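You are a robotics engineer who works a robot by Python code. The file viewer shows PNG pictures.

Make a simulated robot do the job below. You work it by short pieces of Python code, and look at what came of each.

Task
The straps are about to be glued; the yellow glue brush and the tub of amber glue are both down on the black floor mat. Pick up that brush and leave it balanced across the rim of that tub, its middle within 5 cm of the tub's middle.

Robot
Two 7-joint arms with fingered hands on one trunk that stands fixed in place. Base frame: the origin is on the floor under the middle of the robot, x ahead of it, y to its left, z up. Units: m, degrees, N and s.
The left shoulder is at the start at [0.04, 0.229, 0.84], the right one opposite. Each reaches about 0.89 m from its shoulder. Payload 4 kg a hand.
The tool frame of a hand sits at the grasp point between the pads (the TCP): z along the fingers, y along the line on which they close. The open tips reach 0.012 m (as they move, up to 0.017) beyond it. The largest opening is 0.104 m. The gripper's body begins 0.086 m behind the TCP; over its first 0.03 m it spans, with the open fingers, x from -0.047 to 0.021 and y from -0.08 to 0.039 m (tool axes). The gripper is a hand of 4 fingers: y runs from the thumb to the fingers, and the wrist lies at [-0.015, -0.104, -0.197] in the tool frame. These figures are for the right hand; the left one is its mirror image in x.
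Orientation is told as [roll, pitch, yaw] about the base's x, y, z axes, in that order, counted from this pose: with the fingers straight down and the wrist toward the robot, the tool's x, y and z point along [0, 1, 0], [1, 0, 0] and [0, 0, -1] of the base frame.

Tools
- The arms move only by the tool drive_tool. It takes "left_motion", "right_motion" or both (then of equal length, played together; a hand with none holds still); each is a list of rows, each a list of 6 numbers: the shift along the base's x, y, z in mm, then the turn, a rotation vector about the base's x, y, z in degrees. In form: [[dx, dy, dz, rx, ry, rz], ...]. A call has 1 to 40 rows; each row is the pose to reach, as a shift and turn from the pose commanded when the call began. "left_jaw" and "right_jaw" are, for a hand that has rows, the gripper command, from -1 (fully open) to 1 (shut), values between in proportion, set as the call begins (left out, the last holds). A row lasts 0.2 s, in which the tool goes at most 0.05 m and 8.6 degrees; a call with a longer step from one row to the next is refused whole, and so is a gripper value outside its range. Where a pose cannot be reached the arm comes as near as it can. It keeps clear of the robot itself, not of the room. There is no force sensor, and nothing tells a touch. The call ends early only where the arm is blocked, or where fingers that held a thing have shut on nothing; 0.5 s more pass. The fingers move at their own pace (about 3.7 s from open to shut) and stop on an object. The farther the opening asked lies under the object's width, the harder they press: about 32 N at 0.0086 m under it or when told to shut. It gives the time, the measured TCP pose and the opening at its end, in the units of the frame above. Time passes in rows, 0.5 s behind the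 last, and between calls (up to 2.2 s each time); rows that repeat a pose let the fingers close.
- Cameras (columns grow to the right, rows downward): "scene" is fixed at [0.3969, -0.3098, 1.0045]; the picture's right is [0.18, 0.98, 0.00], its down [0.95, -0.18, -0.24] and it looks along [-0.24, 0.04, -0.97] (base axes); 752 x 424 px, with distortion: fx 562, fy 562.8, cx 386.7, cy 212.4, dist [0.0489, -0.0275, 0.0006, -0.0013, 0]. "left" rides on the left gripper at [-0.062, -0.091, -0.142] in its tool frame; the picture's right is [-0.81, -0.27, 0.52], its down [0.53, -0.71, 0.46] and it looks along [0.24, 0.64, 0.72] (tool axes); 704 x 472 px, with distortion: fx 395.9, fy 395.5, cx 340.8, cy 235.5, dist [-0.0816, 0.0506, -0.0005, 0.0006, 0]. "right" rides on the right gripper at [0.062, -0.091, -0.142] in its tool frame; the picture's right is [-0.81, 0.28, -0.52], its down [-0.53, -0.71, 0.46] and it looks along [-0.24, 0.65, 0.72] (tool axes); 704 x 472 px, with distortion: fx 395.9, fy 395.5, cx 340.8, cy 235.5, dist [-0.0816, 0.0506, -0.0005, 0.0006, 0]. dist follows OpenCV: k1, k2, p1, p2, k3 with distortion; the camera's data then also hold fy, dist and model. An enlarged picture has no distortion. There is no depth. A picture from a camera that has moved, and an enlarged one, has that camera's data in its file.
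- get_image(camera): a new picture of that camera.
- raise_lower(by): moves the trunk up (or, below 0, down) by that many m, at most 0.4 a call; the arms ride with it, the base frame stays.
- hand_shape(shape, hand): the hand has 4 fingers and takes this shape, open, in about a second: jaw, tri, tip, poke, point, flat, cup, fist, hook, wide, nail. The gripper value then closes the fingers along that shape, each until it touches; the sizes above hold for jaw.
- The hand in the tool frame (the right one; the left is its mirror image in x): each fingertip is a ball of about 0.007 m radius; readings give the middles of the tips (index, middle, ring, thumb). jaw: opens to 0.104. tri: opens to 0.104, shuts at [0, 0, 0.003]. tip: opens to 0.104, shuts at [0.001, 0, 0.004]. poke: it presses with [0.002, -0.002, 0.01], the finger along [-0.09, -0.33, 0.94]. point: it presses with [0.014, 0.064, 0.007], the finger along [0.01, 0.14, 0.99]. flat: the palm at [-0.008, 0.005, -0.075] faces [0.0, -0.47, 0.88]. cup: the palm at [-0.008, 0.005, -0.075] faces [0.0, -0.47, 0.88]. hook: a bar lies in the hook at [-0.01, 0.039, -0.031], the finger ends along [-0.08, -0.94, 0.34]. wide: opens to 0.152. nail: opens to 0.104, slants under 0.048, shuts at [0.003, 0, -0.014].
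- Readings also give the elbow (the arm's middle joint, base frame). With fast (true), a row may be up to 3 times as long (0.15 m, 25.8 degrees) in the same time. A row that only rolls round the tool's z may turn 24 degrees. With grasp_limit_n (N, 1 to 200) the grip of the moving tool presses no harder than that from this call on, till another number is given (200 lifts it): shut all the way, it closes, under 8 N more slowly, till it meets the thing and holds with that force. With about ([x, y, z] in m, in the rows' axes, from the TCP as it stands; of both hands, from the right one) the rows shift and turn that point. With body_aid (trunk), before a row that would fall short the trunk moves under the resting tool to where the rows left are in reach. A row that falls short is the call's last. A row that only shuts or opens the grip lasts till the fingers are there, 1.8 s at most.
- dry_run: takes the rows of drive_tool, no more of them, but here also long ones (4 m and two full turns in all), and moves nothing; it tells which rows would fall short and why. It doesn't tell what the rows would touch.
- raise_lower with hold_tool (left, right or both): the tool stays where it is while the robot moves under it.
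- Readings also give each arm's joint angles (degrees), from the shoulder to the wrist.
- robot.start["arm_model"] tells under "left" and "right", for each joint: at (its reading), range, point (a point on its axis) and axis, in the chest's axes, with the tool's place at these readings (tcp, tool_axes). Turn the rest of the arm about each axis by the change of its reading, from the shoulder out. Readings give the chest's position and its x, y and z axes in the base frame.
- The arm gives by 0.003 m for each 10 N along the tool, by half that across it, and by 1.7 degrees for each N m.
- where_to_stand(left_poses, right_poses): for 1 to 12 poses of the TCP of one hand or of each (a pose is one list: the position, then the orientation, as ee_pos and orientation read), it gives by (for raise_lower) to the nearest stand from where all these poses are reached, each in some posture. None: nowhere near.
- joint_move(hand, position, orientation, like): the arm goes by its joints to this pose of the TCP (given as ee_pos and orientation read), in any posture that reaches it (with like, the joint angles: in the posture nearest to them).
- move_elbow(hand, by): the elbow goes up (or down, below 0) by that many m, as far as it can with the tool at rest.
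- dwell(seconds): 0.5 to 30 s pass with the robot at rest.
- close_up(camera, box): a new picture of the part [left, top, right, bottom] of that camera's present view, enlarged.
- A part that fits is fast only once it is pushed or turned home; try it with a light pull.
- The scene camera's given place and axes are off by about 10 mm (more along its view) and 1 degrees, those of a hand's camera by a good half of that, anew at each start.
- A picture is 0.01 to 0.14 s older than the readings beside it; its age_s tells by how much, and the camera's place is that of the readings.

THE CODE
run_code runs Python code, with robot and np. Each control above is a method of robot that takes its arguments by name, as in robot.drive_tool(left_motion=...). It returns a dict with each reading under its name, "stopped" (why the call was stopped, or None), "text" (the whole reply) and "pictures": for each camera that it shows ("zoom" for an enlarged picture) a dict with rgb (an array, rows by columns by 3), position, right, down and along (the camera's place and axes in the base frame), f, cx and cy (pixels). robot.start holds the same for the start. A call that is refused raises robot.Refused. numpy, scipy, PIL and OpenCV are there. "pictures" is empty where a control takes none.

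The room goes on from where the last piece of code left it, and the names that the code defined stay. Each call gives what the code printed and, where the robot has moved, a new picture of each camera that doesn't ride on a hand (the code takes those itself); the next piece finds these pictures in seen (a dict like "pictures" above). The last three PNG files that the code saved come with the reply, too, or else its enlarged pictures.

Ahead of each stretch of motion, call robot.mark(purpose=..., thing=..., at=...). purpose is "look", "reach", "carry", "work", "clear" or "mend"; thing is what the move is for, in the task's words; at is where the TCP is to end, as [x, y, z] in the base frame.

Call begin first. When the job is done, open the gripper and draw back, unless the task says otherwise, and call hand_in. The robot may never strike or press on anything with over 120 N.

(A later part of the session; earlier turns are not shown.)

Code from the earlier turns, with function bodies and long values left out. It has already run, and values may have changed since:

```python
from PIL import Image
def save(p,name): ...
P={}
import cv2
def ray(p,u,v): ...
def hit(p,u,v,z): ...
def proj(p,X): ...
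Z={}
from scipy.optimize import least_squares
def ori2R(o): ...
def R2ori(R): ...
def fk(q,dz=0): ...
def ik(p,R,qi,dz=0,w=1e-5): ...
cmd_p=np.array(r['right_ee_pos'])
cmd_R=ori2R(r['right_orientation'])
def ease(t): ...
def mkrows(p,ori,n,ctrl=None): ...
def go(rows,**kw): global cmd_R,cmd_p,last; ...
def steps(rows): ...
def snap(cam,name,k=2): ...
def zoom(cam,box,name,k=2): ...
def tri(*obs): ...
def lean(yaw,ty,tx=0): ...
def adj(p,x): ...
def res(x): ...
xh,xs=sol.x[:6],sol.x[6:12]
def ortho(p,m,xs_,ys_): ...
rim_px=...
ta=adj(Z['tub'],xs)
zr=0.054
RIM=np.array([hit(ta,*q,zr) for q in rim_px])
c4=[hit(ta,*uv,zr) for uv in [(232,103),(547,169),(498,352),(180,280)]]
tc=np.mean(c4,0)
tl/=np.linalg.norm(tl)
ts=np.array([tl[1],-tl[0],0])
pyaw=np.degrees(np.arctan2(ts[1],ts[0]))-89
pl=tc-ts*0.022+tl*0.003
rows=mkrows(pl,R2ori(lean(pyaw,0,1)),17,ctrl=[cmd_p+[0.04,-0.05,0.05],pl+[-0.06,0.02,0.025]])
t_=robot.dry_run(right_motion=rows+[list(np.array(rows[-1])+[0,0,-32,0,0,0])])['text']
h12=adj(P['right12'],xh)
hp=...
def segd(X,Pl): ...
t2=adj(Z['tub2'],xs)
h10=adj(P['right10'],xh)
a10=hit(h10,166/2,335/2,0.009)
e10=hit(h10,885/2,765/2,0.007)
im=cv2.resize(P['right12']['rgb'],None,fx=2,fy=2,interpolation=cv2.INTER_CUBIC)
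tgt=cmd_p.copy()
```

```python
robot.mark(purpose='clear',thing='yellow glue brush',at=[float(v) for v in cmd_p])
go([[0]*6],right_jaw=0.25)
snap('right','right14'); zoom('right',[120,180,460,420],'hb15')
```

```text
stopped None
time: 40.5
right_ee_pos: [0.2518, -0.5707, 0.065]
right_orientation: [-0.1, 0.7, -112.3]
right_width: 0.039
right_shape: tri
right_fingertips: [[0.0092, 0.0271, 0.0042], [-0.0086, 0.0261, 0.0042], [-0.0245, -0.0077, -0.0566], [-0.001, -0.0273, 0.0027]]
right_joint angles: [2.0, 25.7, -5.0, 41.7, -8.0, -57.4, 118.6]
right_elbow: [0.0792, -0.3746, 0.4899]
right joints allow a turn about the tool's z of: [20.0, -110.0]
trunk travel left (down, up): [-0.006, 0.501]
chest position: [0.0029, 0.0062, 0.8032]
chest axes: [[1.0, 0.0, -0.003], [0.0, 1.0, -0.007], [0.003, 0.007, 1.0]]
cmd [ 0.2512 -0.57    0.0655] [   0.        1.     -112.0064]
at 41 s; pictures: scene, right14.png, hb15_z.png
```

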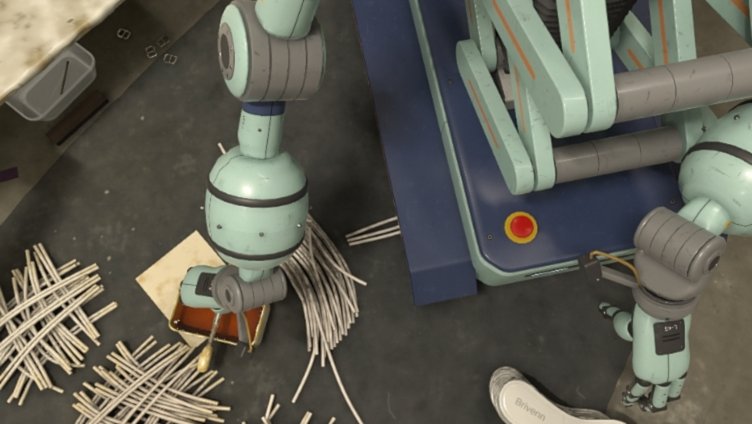

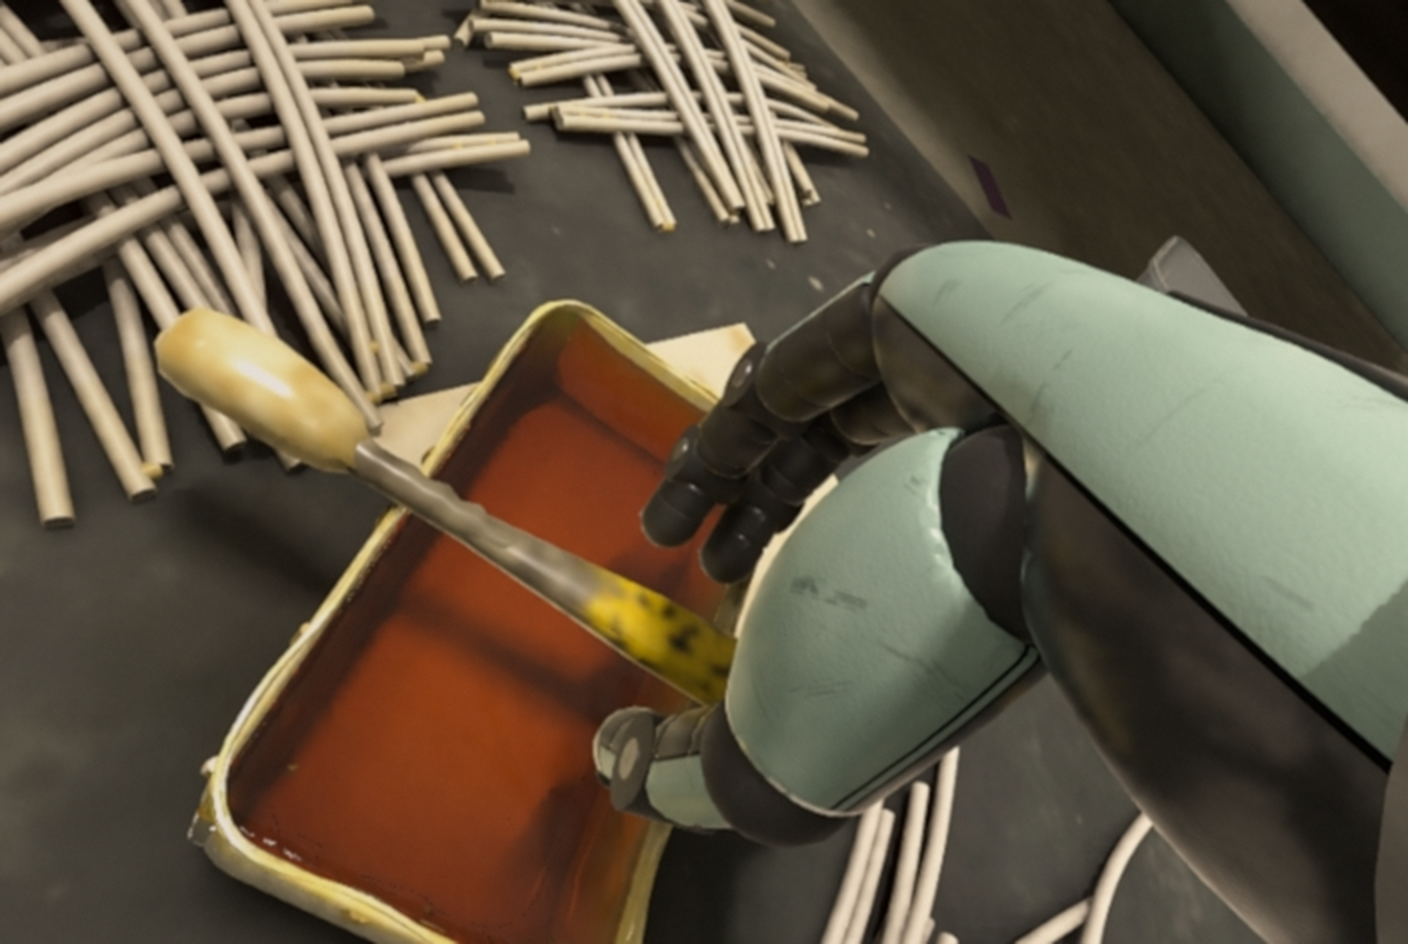

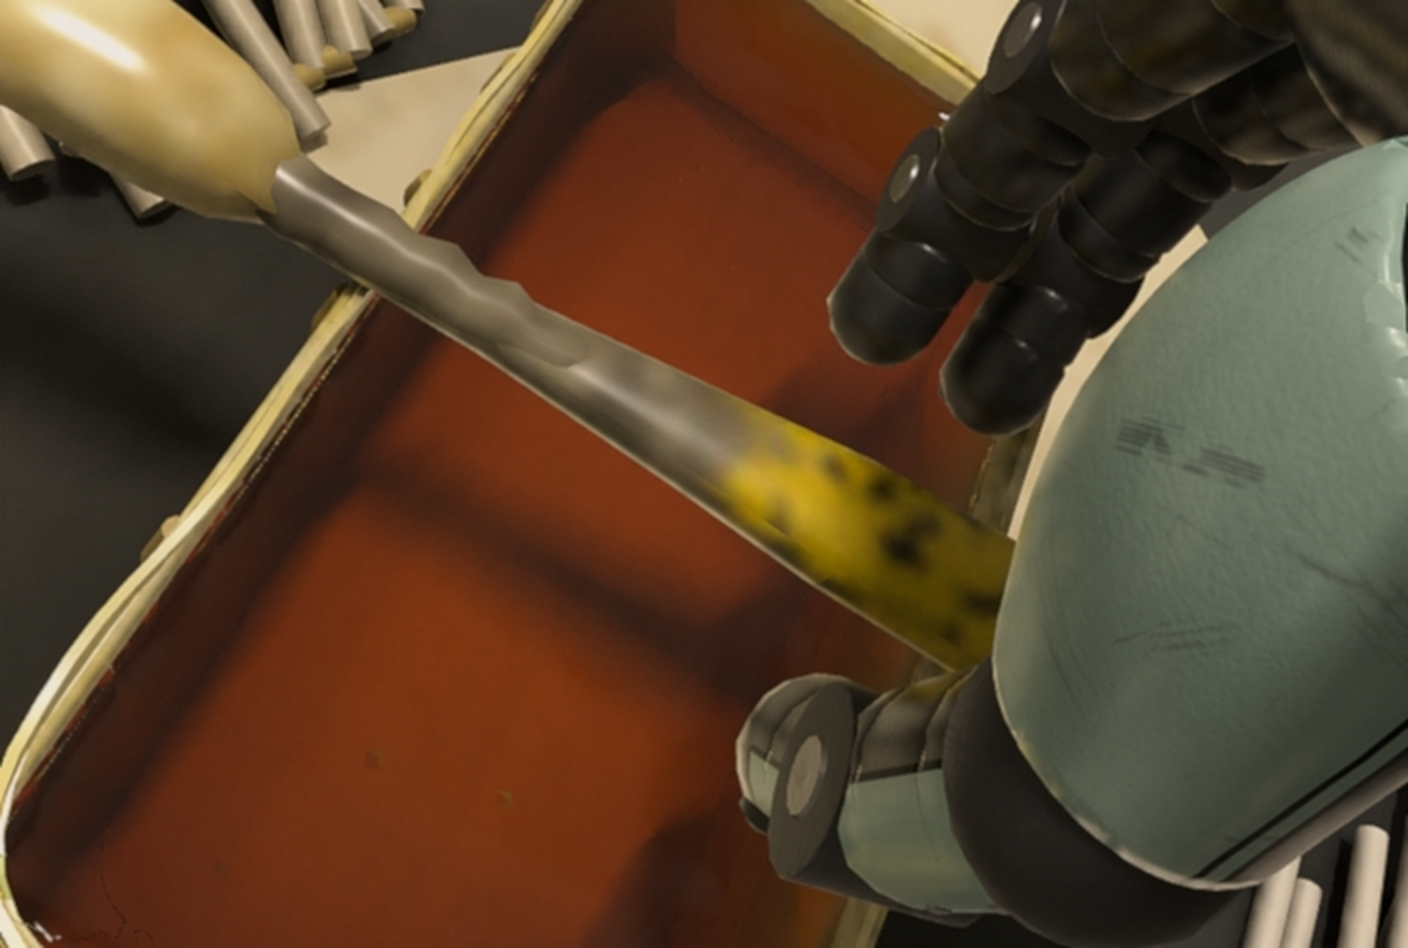

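```python
tgt=np.array([0.17,-0.47,0.22])
rows=mkrows(tgt,R2ori(cmd_R),10,ctrl=[cmd_p+[0,0,0.08],cmd_p+[0,0,0.13]])
t_=robot.dry_run(right_motion=rows)['text']; print(t_,steps(rows)); assert t_.startswith('every')
robot.mark(purpose='clear',thing='yellow glue brush',at=[float(v) for v in tgt])
go(rows,right_jaw=-0.5)
snap('right','right15'); zoom('scene',[150,250,290,385],'final')
```

```text
every row is in reach
right fingertips at the last pose, as now bent (base frame): [[0.168, -0.499, 0.214], [0.152, -0.492, 0.214], [0.149, -0.455, 0.275], [0.18, -0.445, 0.216]] (np.float64(32.668930896155146), np.float64(1.891754842796864e-17))
stopped None
time: 46.2
right_ee_pos: [0.1706, -0.4709, 0.2184]
right_orientation: [0.0, 0.6, -112.3]
right_width: 0.0771
right_shape: tri
right_fingertips: [[0.0088, 0.0461, 0.0043], [-0.0092, 0.0465, 0.0039], [-0.0245, -0.0077, -0.0566], [-0.0011, -0.0468, 0.0032]]
right_joint angles: [-33.0, 29.4, 1.2, 107.1, -4.2, -92.3, 124.1]
right_elbow: [-0.0974, -0.3998, 0.5326]
right joints allow a turn about the tool's z of: [70.0, -360.0]
trunk travel left (down, up): [-0.006, 0.501]
chest position: [0.0028, 0.0062, 0.8033]
chest axes: [[1.0, 0.0, -0.0029], [0.0, 1.0, -0.007], [0.0029, 0.007, 1.0]]
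cmd [ 0.17 -0.47  0.22] [   0.        1.     -112.0064]
at 46 s; pictures: scene, right15.png, final_z.png
```

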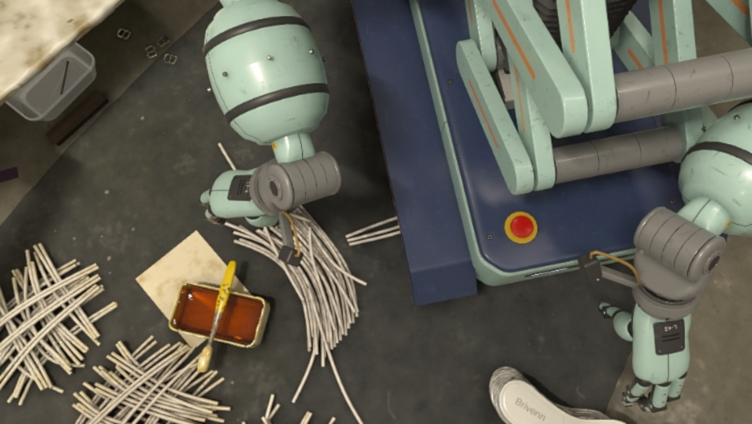

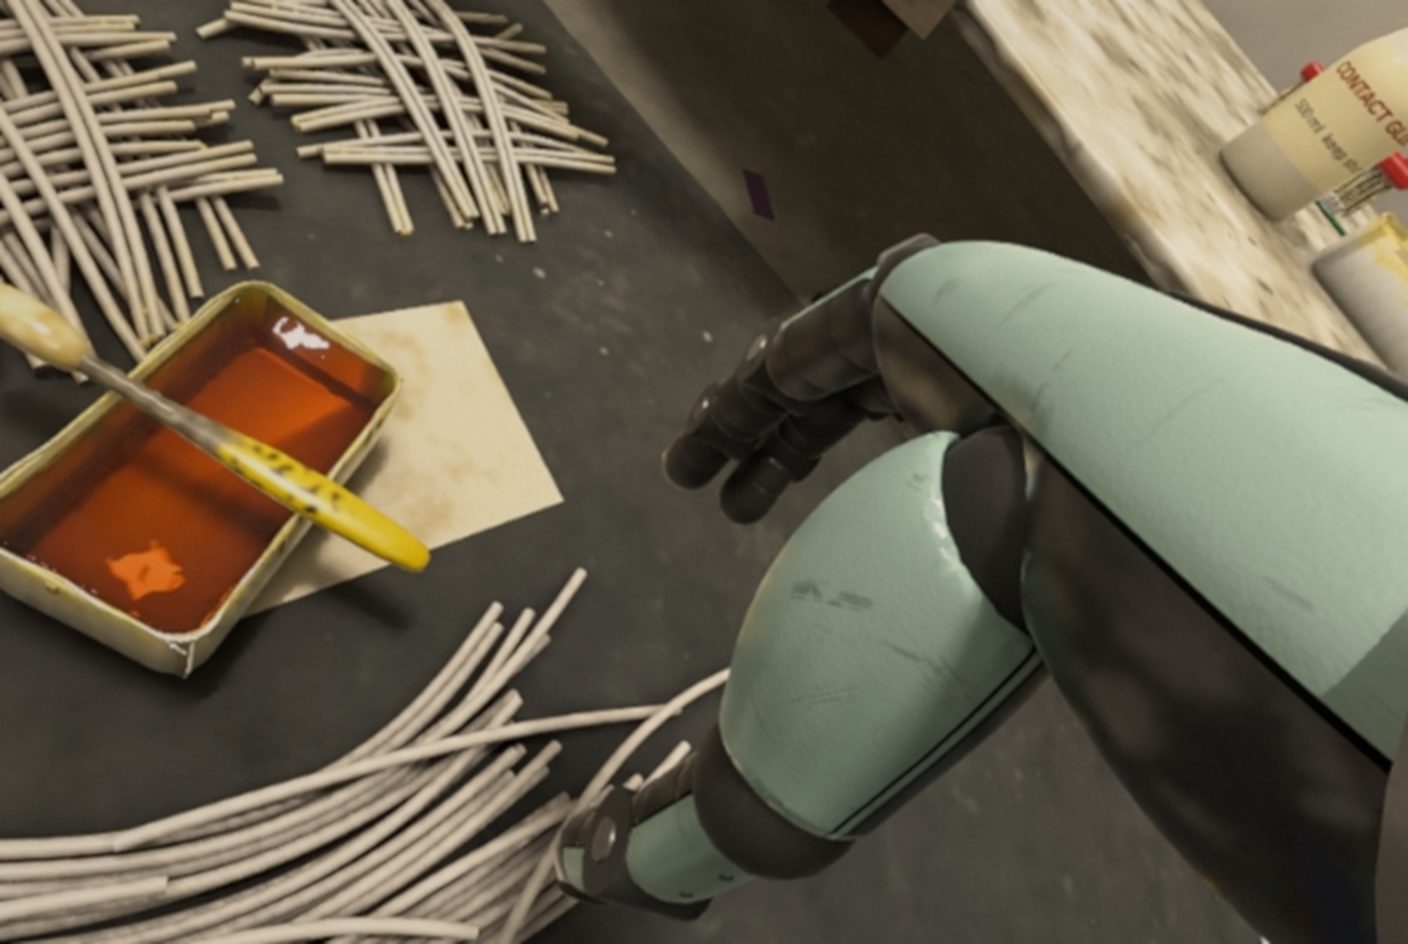

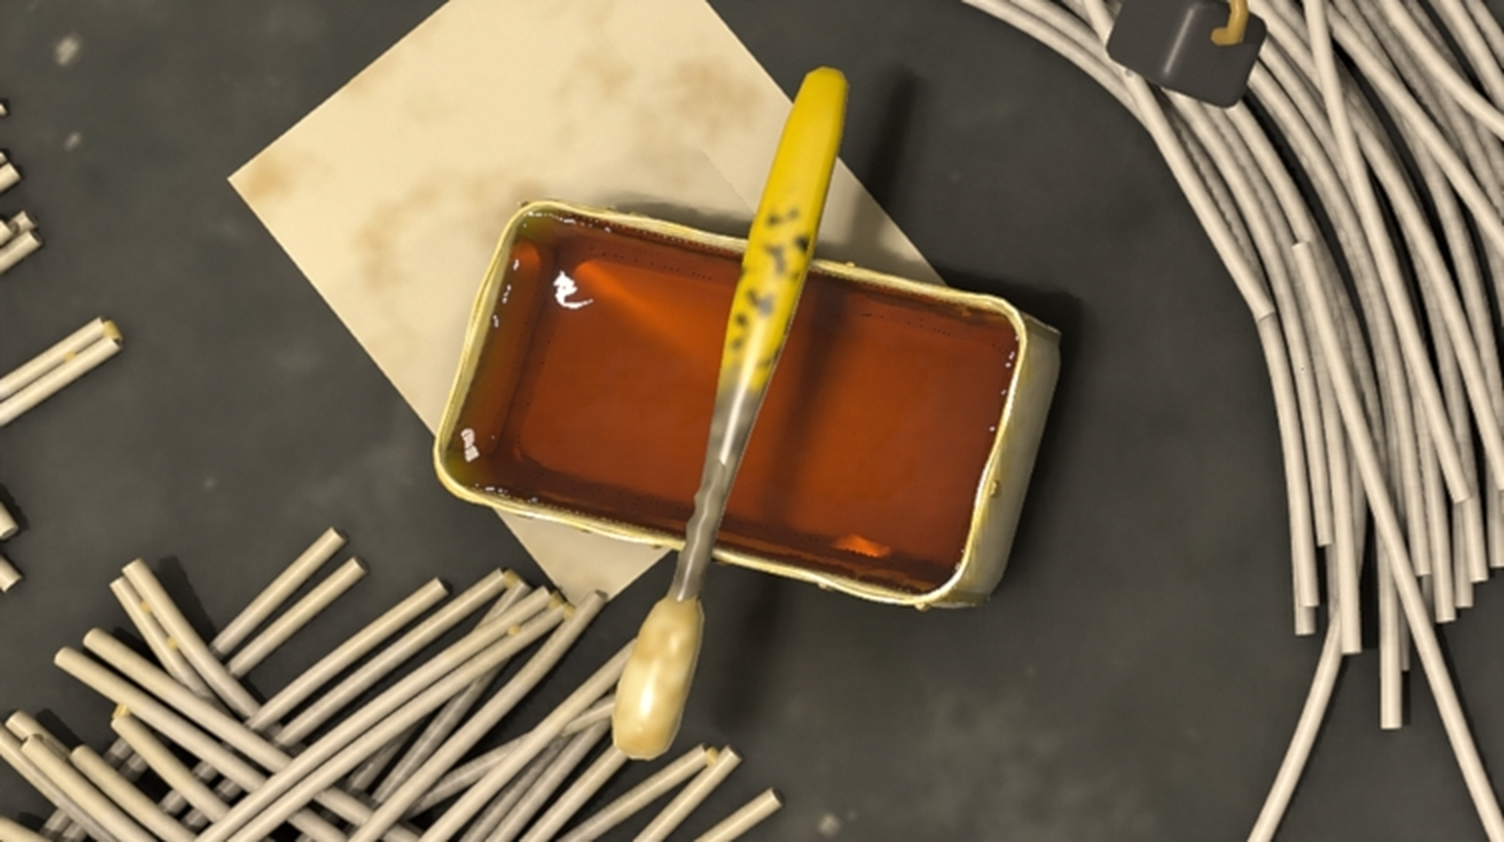

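```python
f=adj(Z['final'],xs)
e=hit(f,827/2,68/2,0.057); t_=hit(f,642/2,757/2,0.057)
c=np.mean([hit(f,u/2,v/2,0.052) for u,v in [(520,198),(1027,305),(947,605),(432,485)]],0)
c0=np.mean([hit(ta,*uv,0.052) for uv in [(232,103),(547,169),(498,352),(180,280)]],0)
print('brush mid',(e+t_)/2,'tub',c,'dist',np.linalg.norm(((e+t_)/2-c)[:2]),'tub moved',np.linalg.norm(c-c0))
zoom('scene',[150,250,290,385],'final2',k=1)
```

```text
brush mid [ 0.2725 -0.5794  0.057 ] tub [ 0.2695 -0.5821  0.052 ] dist 0.004031057117071783 tub moved 0.0004867120434741153
at 46 s; pictures: final2_z.png
```

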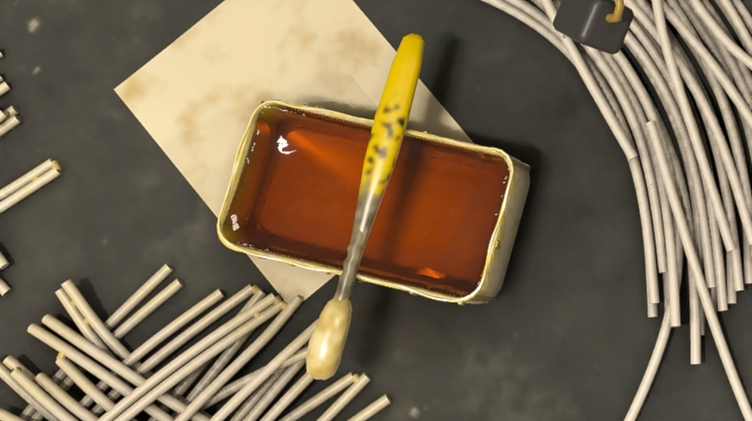

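Request:
hand_in()

```text
Handed in.
```

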